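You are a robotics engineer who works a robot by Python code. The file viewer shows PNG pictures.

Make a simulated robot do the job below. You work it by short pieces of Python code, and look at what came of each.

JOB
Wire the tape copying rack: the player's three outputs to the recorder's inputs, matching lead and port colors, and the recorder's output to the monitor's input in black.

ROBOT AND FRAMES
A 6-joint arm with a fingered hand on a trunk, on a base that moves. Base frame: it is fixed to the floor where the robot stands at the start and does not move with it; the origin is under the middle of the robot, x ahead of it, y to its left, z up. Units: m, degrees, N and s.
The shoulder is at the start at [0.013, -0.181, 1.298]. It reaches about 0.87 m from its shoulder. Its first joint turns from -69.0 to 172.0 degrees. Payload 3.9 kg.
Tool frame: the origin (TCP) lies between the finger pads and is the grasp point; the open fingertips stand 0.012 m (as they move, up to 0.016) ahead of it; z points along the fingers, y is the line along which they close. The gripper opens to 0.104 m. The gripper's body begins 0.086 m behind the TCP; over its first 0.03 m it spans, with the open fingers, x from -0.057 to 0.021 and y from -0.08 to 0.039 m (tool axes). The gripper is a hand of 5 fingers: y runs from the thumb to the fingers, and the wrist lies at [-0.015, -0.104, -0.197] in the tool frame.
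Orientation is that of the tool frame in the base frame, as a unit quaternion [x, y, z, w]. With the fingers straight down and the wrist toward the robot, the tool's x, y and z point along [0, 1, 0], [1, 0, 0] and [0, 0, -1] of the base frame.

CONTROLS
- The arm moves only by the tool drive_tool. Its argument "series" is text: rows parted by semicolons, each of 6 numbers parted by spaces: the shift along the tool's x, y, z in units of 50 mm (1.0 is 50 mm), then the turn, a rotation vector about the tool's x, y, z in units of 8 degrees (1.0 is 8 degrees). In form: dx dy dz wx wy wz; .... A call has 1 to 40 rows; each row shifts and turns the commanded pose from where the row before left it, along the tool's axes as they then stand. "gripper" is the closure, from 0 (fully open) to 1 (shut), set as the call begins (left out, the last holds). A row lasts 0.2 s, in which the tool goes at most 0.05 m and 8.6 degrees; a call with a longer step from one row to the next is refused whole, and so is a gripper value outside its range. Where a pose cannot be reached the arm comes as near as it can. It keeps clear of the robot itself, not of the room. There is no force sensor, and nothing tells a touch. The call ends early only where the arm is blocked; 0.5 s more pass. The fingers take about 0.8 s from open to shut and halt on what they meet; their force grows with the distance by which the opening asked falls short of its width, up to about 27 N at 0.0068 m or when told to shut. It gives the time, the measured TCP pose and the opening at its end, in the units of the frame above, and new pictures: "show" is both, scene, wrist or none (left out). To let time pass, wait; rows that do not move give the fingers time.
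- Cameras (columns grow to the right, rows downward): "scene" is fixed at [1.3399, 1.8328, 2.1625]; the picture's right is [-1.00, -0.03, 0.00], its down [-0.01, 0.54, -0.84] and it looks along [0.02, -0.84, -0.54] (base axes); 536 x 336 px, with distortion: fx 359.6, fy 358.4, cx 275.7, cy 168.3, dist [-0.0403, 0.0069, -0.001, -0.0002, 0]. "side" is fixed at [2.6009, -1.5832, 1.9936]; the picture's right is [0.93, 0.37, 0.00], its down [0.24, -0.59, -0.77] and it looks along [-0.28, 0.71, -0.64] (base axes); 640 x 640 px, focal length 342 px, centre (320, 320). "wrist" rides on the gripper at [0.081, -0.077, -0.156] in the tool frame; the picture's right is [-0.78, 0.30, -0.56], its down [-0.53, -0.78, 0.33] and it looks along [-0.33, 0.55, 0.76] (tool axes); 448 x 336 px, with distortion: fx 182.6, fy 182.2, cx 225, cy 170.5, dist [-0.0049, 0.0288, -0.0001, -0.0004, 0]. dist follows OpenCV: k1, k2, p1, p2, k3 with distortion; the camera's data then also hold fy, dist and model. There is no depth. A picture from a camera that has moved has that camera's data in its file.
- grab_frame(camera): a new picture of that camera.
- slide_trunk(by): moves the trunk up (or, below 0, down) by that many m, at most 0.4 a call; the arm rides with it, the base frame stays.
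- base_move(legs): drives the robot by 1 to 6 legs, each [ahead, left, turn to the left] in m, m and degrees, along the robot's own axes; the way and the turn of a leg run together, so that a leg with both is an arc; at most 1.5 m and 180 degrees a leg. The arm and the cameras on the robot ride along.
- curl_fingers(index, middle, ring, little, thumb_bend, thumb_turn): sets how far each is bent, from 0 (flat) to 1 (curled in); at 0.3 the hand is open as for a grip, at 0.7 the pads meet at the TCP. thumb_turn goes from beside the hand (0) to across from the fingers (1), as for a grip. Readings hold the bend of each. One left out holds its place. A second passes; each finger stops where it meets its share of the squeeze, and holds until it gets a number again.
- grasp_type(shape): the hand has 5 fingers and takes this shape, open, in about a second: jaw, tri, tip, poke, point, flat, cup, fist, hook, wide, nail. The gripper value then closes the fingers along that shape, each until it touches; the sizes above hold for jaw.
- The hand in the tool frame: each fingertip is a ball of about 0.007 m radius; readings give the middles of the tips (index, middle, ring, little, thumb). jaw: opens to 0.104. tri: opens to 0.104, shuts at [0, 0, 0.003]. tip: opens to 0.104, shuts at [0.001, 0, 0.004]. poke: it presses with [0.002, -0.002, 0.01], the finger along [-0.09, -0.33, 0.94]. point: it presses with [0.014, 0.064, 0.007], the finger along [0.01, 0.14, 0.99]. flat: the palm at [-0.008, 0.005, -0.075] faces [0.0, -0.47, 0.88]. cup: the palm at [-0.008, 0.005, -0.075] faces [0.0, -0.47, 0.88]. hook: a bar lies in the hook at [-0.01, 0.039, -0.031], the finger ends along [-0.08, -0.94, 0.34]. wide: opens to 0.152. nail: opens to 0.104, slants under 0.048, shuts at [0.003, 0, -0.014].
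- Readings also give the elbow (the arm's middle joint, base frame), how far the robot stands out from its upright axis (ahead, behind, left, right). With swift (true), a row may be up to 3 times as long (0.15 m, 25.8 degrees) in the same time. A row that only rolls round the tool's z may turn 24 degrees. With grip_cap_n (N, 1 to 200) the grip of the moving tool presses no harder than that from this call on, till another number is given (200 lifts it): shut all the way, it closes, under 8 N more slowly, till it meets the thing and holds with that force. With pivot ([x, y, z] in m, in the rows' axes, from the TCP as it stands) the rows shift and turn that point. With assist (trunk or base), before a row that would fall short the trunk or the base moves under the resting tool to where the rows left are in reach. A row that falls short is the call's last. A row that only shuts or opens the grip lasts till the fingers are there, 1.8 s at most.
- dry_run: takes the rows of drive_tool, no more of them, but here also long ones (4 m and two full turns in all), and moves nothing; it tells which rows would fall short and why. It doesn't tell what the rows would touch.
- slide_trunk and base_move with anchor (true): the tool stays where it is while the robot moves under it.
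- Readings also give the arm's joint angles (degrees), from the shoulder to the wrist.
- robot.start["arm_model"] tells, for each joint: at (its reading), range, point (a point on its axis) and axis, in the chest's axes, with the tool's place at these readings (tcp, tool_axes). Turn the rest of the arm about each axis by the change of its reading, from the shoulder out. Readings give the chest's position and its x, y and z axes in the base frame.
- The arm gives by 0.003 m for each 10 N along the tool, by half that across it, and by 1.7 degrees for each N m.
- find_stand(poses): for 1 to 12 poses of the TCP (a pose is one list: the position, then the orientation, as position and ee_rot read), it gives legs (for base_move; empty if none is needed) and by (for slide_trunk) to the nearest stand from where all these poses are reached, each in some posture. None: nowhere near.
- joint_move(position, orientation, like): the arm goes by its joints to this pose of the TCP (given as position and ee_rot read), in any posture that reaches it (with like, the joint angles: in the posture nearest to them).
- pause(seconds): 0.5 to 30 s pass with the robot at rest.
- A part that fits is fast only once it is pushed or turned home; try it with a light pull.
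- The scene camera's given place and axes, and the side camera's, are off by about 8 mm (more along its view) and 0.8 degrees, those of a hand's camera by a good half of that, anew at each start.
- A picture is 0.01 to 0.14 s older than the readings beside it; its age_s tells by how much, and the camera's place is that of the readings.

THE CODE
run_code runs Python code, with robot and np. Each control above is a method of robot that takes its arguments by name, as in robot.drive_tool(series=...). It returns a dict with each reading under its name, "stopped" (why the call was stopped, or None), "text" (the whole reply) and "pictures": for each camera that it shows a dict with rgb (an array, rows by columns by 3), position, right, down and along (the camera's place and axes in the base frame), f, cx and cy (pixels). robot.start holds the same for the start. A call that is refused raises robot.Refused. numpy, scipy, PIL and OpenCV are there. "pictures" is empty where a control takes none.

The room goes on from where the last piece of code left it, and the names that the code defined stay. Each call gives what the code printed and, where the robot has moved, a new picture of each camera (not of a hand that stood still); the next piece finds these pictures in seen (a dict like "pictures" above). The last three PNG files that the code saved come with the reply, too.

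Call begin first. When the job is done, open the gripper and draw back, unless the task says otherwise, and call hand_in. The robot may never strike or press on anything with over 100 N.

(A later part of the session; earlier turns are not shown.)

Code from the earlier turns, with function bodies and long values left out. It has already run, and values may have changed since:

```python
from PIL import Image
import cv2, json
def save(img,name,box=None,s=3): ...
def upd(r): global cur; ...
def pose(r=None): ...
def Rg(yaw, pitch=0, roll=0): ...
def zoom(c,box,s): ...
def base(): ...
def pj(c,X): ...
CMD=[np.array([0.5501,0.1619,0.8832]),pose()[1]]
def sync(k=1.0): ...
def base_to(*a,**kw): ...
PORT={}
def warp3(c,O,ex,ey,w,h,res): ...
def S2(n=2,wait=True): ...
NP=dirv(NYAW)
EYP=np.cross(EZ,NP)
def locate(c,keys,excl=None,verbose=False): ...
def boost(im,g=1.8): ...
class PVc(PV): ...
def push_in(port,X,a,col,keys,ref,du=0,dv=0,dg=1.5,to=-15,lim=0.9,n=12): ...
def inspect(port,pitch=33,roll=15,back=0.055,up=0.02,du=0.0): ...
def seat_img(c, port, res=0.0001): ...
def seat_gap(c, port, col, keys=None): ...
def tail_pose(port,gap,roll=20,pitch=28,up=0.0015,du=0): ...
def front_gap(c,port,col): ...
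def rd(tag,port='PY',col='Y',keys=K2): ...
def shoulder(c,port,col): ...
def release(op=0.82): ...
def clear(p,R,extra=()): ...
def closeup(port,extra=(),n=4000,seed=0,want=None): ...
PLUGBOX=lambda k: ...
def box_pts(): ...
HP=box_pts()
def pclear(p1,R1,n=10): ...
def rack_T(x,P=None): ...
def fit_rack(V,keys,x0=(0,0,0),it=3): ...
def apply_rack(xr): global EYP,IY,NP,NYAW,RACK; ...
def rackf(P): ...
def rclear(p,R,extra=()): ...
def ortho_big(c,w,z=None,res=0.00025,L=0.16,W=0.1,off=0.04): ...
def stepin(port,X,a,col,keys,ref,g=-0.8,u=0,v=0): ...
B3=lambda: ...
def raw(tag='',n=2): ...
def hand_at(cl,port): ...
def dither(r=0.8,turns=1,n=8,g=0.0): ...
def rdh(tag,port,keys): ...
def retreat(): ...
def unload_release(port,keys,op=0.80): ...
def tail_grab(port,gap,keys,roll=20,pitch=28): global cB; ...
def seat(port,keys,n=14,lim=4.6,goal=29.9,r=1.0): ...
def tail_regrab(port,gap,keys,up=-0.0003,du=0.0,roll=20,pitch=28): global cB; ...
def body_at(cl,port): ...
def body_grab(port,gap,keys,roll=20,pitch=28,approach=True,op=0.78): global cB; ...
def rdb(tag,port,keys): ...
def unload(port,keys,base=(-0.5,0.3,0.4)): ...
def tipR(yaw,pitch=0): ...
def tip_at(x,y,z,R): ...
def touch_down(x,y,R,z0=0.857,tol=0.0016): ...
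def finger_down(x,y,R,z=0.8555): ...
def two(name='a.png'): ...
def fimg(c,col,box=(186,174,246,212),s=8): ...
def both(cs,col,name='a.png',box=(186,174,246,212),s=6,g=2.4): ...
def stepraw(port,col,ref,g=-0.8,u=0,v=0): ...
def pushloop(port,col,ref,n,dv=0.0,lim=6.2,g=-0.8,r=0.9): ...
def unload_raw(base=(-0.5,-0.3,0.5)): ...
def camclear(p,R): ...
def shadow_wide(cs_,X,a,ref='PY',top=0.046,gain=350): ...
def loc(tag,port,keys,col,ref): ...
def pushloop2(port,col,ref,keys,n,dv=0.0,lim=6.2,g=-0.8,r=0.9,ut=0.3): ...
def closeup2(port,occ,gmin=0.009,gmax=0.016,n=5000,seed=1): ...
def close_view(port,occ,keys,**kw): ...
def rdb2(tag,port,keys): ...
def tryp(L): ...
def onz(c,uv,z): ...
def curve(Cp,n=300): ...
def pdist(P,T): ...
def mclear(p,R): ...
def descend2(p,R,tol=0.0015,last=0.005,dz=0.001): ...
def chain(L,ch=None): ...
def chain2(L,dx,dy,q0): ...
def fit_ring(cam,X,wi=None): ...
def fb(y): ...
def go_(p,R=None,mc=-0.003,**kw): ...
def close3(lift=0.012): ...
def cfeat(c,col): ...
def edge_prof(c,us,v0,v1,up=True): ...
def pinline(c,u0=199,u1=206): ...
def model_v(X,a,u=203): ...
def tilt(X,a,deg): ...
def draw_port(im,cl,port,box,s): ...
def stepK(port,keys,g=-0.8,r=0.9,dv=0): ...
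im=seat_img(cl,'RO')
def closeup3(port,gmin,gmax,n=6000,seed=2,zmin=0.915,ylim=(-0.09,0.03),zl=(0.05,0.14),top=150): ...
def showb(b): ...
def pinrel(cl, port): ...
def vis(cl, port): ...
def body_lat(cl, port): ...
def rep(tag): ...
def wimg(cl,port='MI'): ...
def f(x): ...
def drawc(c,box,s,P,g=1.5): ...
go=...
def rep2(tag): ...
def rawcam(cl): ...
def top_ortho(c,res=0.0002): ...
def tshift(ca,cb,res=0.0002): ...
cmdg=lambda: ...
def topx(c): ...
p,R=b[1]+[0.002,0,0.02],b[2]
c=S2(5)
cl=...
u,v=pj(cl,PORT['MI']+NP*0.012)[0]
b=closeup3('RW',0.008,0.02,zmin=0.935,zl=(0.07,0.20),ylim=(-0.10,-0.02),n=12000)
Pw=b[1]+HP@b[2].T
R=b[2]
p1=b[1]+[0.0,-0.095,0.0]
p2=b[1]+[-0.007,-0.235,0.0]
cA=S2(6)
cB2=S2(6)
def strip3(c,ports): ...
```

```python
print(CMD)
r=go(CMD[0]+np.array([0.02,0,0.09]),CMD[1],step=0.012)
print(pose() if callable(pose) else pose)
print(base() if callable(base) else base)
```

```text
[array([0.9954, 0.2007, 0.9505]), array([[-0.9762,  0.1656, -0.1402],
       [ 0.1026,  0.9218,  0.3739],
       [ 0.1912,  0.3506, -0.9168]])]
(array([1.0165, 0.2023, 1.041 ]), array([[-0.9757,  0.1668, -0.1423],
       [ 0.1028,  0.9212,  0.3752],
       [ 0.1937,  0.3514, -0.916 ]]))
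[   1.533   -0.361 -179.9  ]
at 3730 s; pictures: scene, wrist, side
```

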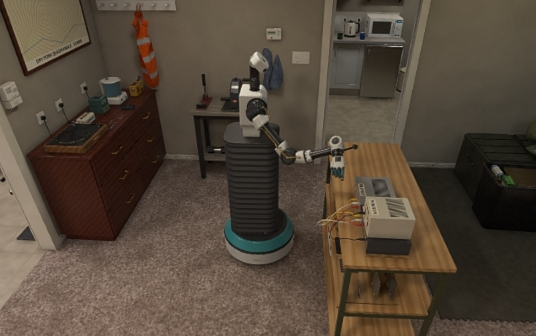

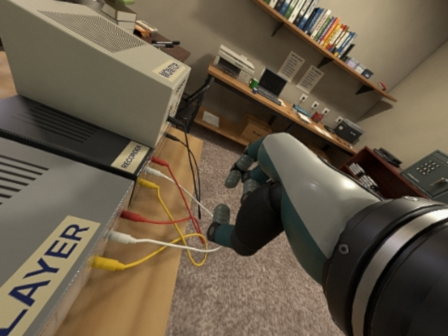

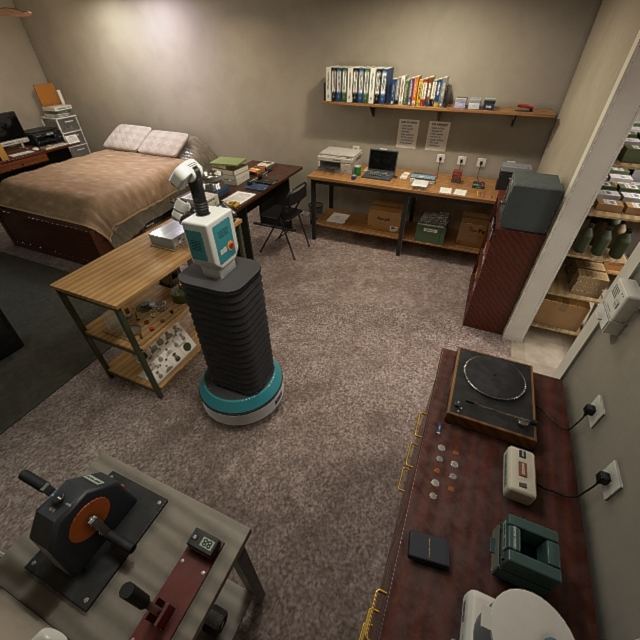

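```python
r=base_to(1.73,-0.36,180)
print(r.get('stopped') if isinstance(r,dict) else r)
r=robot.grasp_type(shape='jaw'); upd(r)
r=robot.drive_tool(series="0 0 0 0 0 0; 0 0 0 0 0 0; 0 0 0 0 0 0", gripper=0.0, show='both'); upd(r)
print(r['text'][:900])
print(base())
```

```text
base [1.7278, -0.3623, -179.6] tcp [1.2107, 0.2031, 1.0408]
None
time: 3734.8
position: [1.211, 0.2032, 1.0411]
ee_rot: [0.069, 0.976, 0.186, -0.085]
gripper_width: 0.0965
shape: jaw
bend: [0.31, 0.3, 0.3, 0.3, 0.34, 0.97]
fingertips: [[0.0054, 0.0567, 0.0029], [-0.0115, 0.0591, 0.0043], [-0.0282, 0.0579, 0.0003], [-0.0442, 0.0569, -0.0193], [-0.0003, -0.0589, 0.0015]]
joint angles: [38.2, 23.2, 0.0, 73.0, -38.6, -94.6, 80.8]
elbow: [1.5041, -0.0497, 1.0522]
joints allow a turn about the tool's z of: [70.0, -200.0]
trunk travel left (down, up): [-0.379, 0.078]
robot x, y, heading: [1.7277, -0.3623, -179.6]
stands out: [0.553, 0.317, 0.286, 0.629]
chest position: [1.7495, -0.3556, 1.2753]
chest axes: [[-0.9998, -0.0012, -0.0188], [0.0011, -1.0, 0.0032], [-0.0188, 0.0032, 0.9998]]
[   1.7277   -0.3623 -179.6   ]
at 3735 s; pictures: scene, wrist, side
```

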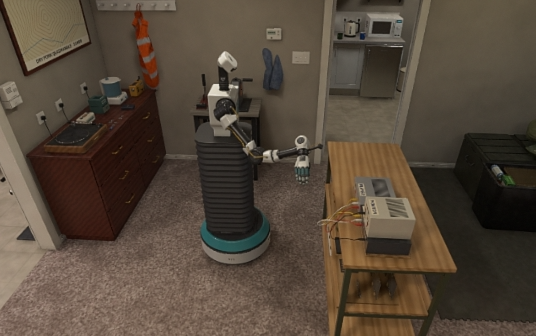

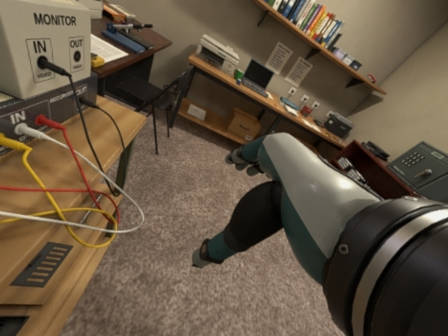

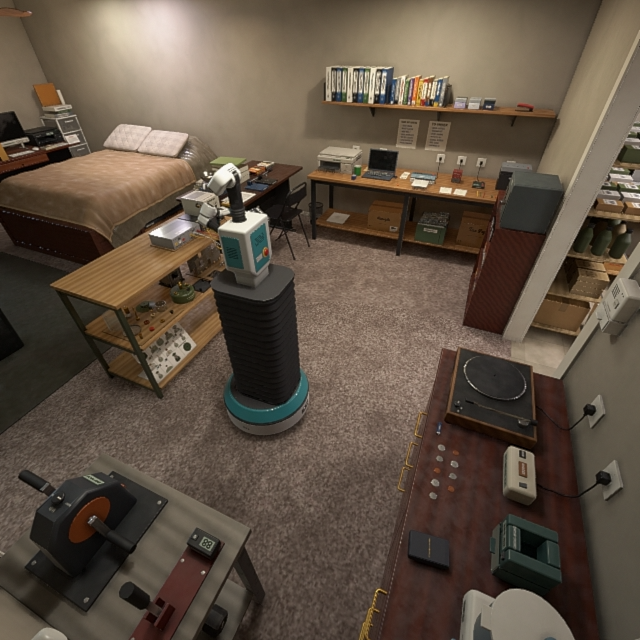

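```python
from scipy.spatial.transform import Rotation as Rot_
sync()
Rn=Rot_.from_euler('z',65,degrees=True).as_matrix()@CMD[1]
pn=CMD[0]+np.array([0.0,0.06,0.0])
rv=Rot_.from_matrix(CMD[1].T@Rn).as_rotvec(degrees=True)/8
d=CMD[1].T@(pn-CMD[0])/0.05
print(robot.dry_run(series=' '.join('%.3f'%v for v in list(d)+list(rv)))['text'])
```

```text
every row is in reach
fingertips at the last pose, as now bent (base frame): [[1.164, 0.289, 1.059], [1.17, 0.304, 1.056], [1.181, 0.318, 1.056], [1.198, 0.33, 1.07], [1.256, 0.231, 1.019]]
at 3737 s; pictures: scene, wrist, side
```

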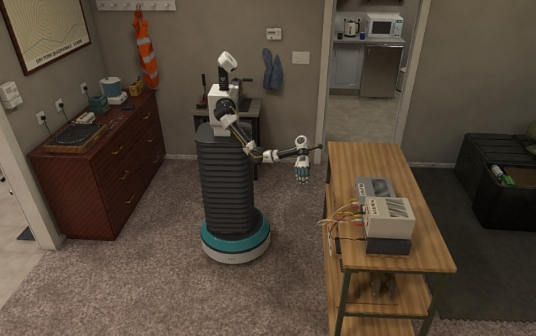

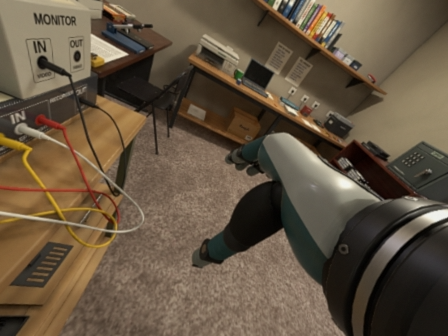

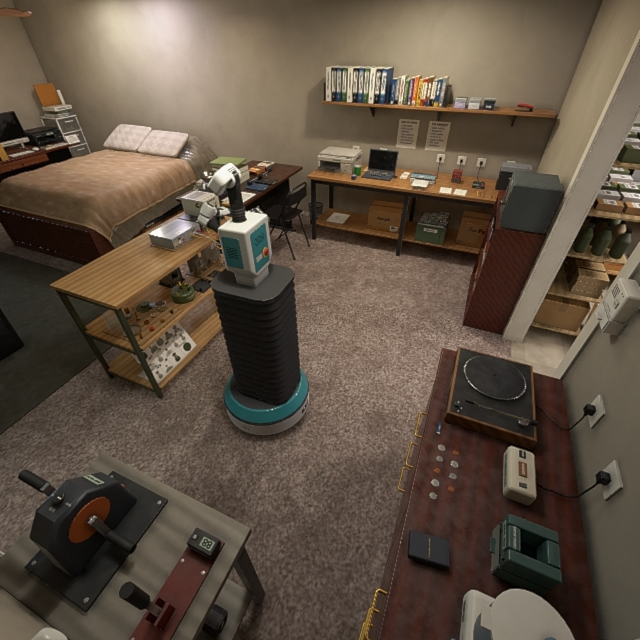

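```python
r=go(pn,Rn,step=0.012)
upd(robot.pause(seconds=3))
r=robot.grab_frame(camera='wrist')
im=r['pictures']['wrist']['rgb']
from PIL import Image
Image.fromarray(np.asarray(im).astype(np.uint8)).resize((1344,1008),Image.LANCZOS).save('final_wrist.png')
print(pose())
```

```text
Traceback (most recent call last):
  File "code339", line 1, in <module>
    r=go(pn,Rn,step=0.012)
  File "code115", line 22, in go
    if cond(q)<0.035: raise Exception('near singular %s'%q.round())
                      ^^^^^^^^^^^^^^^^^^^^^^^^^^^^^^^^^^^^^^^^^^^^^
Exception: near singular [  1.  71.   0.  90.  37. -38.  54.]
at 3737 s; pictures: none, as the robot has not moved
```

```python
sync()
p0=CMD[0].copy();R0=CMD[1].copy()
ok=False
for ang,dp in [(55,[0.02,0,0]),(50,[0.03,-0.03,0]),(45,[0.02,0,0]),(40,[0.03,-0.03,0]),(30,[0.03,0,0])]:
    Rn=Rot_.from_euler('z',ang,degrees=True).as_matrix()@R0
    try:
        r=go(p0+np.array(dp),Rn,step=0.012); ok=True; print('done',ang,dp); break
    except Exception as e:
        print(ang,dp,e)
upd(robot.pause(seconds=3))
r=robot.grab_frame(camera='wrist')
im=r['pictures']['wrist']['rgb']
from PIL import Image
Image.fromarray(np.asarray(im).astype(np.uint8)).resize((1344,1008),Image.LANCZOS).save('final_wrist.png')
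print(pose())
```

```text
55 [0.02, 0, 0] path fails at 1.00
50 [0.03, -0.03, 0] near singular [ -4.  65.   0. 111.  12. -66.  82.]
done 45 [0.02, 0, 0]
(array([1.2336, 0.204 , 1.0414]), array([[-0.7638, -0.5317, -0.3659],
       [-0.6164,  0.7691,  0.1692],
       [ 0.1914,  0.3547, -0.9152]]))
at 3744 s; pictures: scene, wrist, side, final_wrist.png
```

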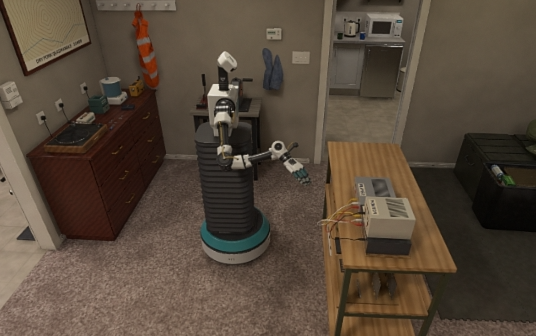

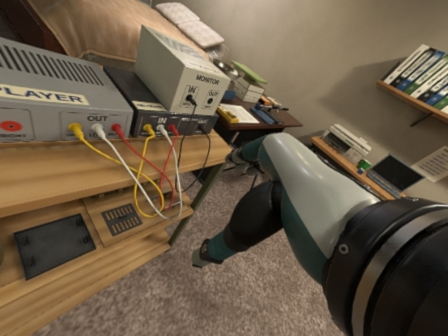

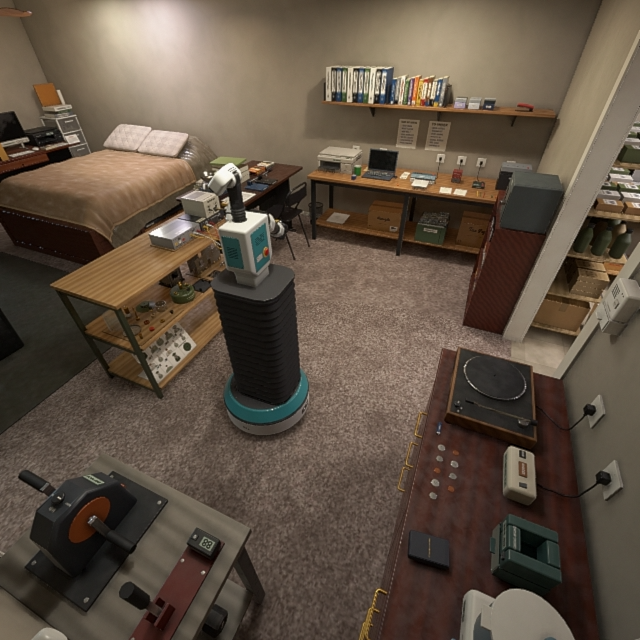

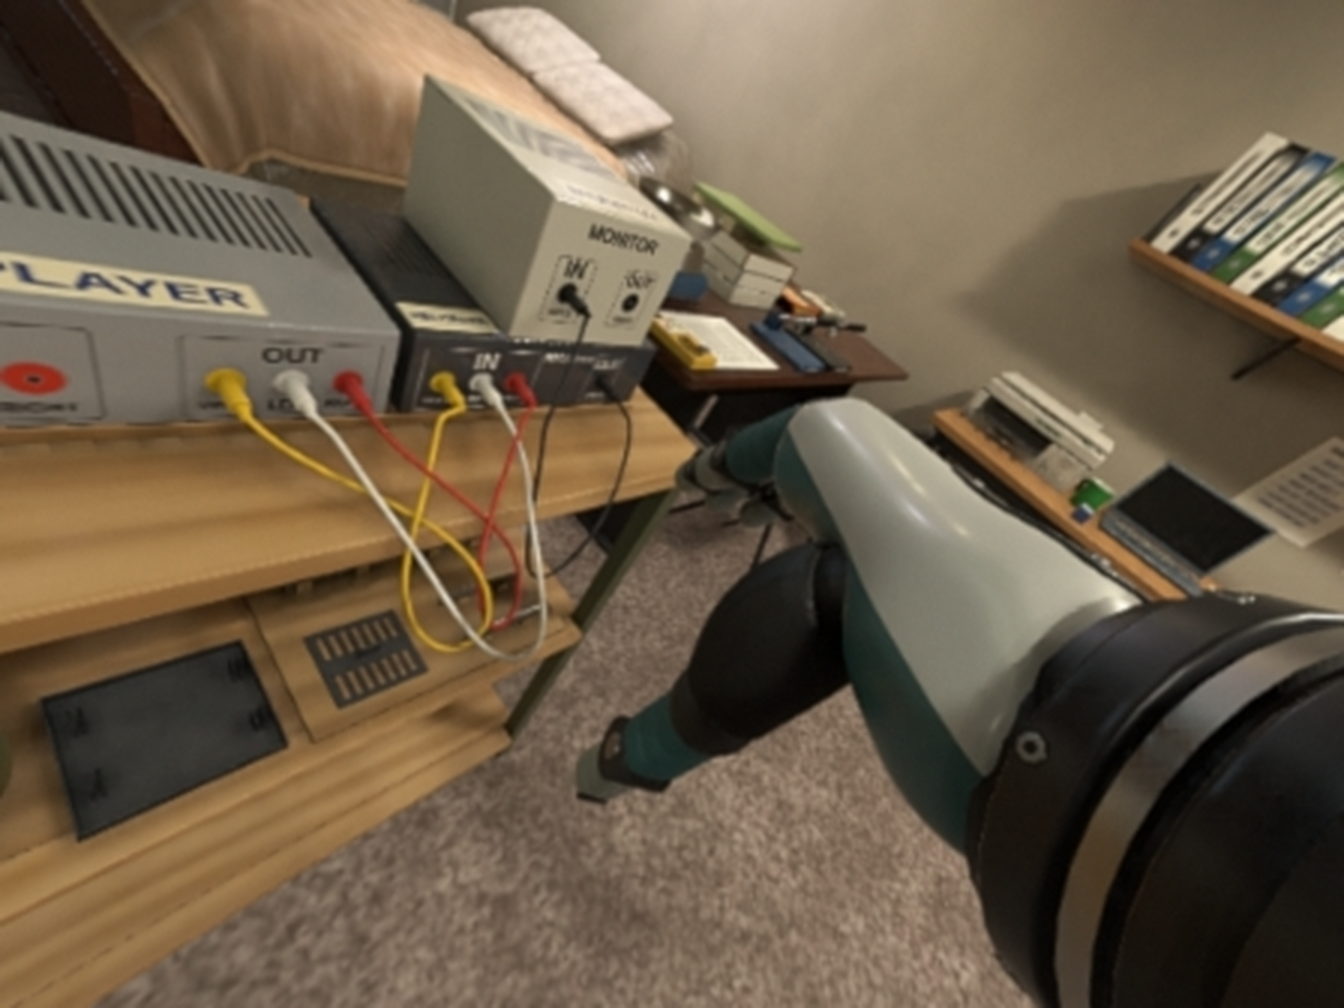

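Request:
hand_in()

```text
Handed in.
```

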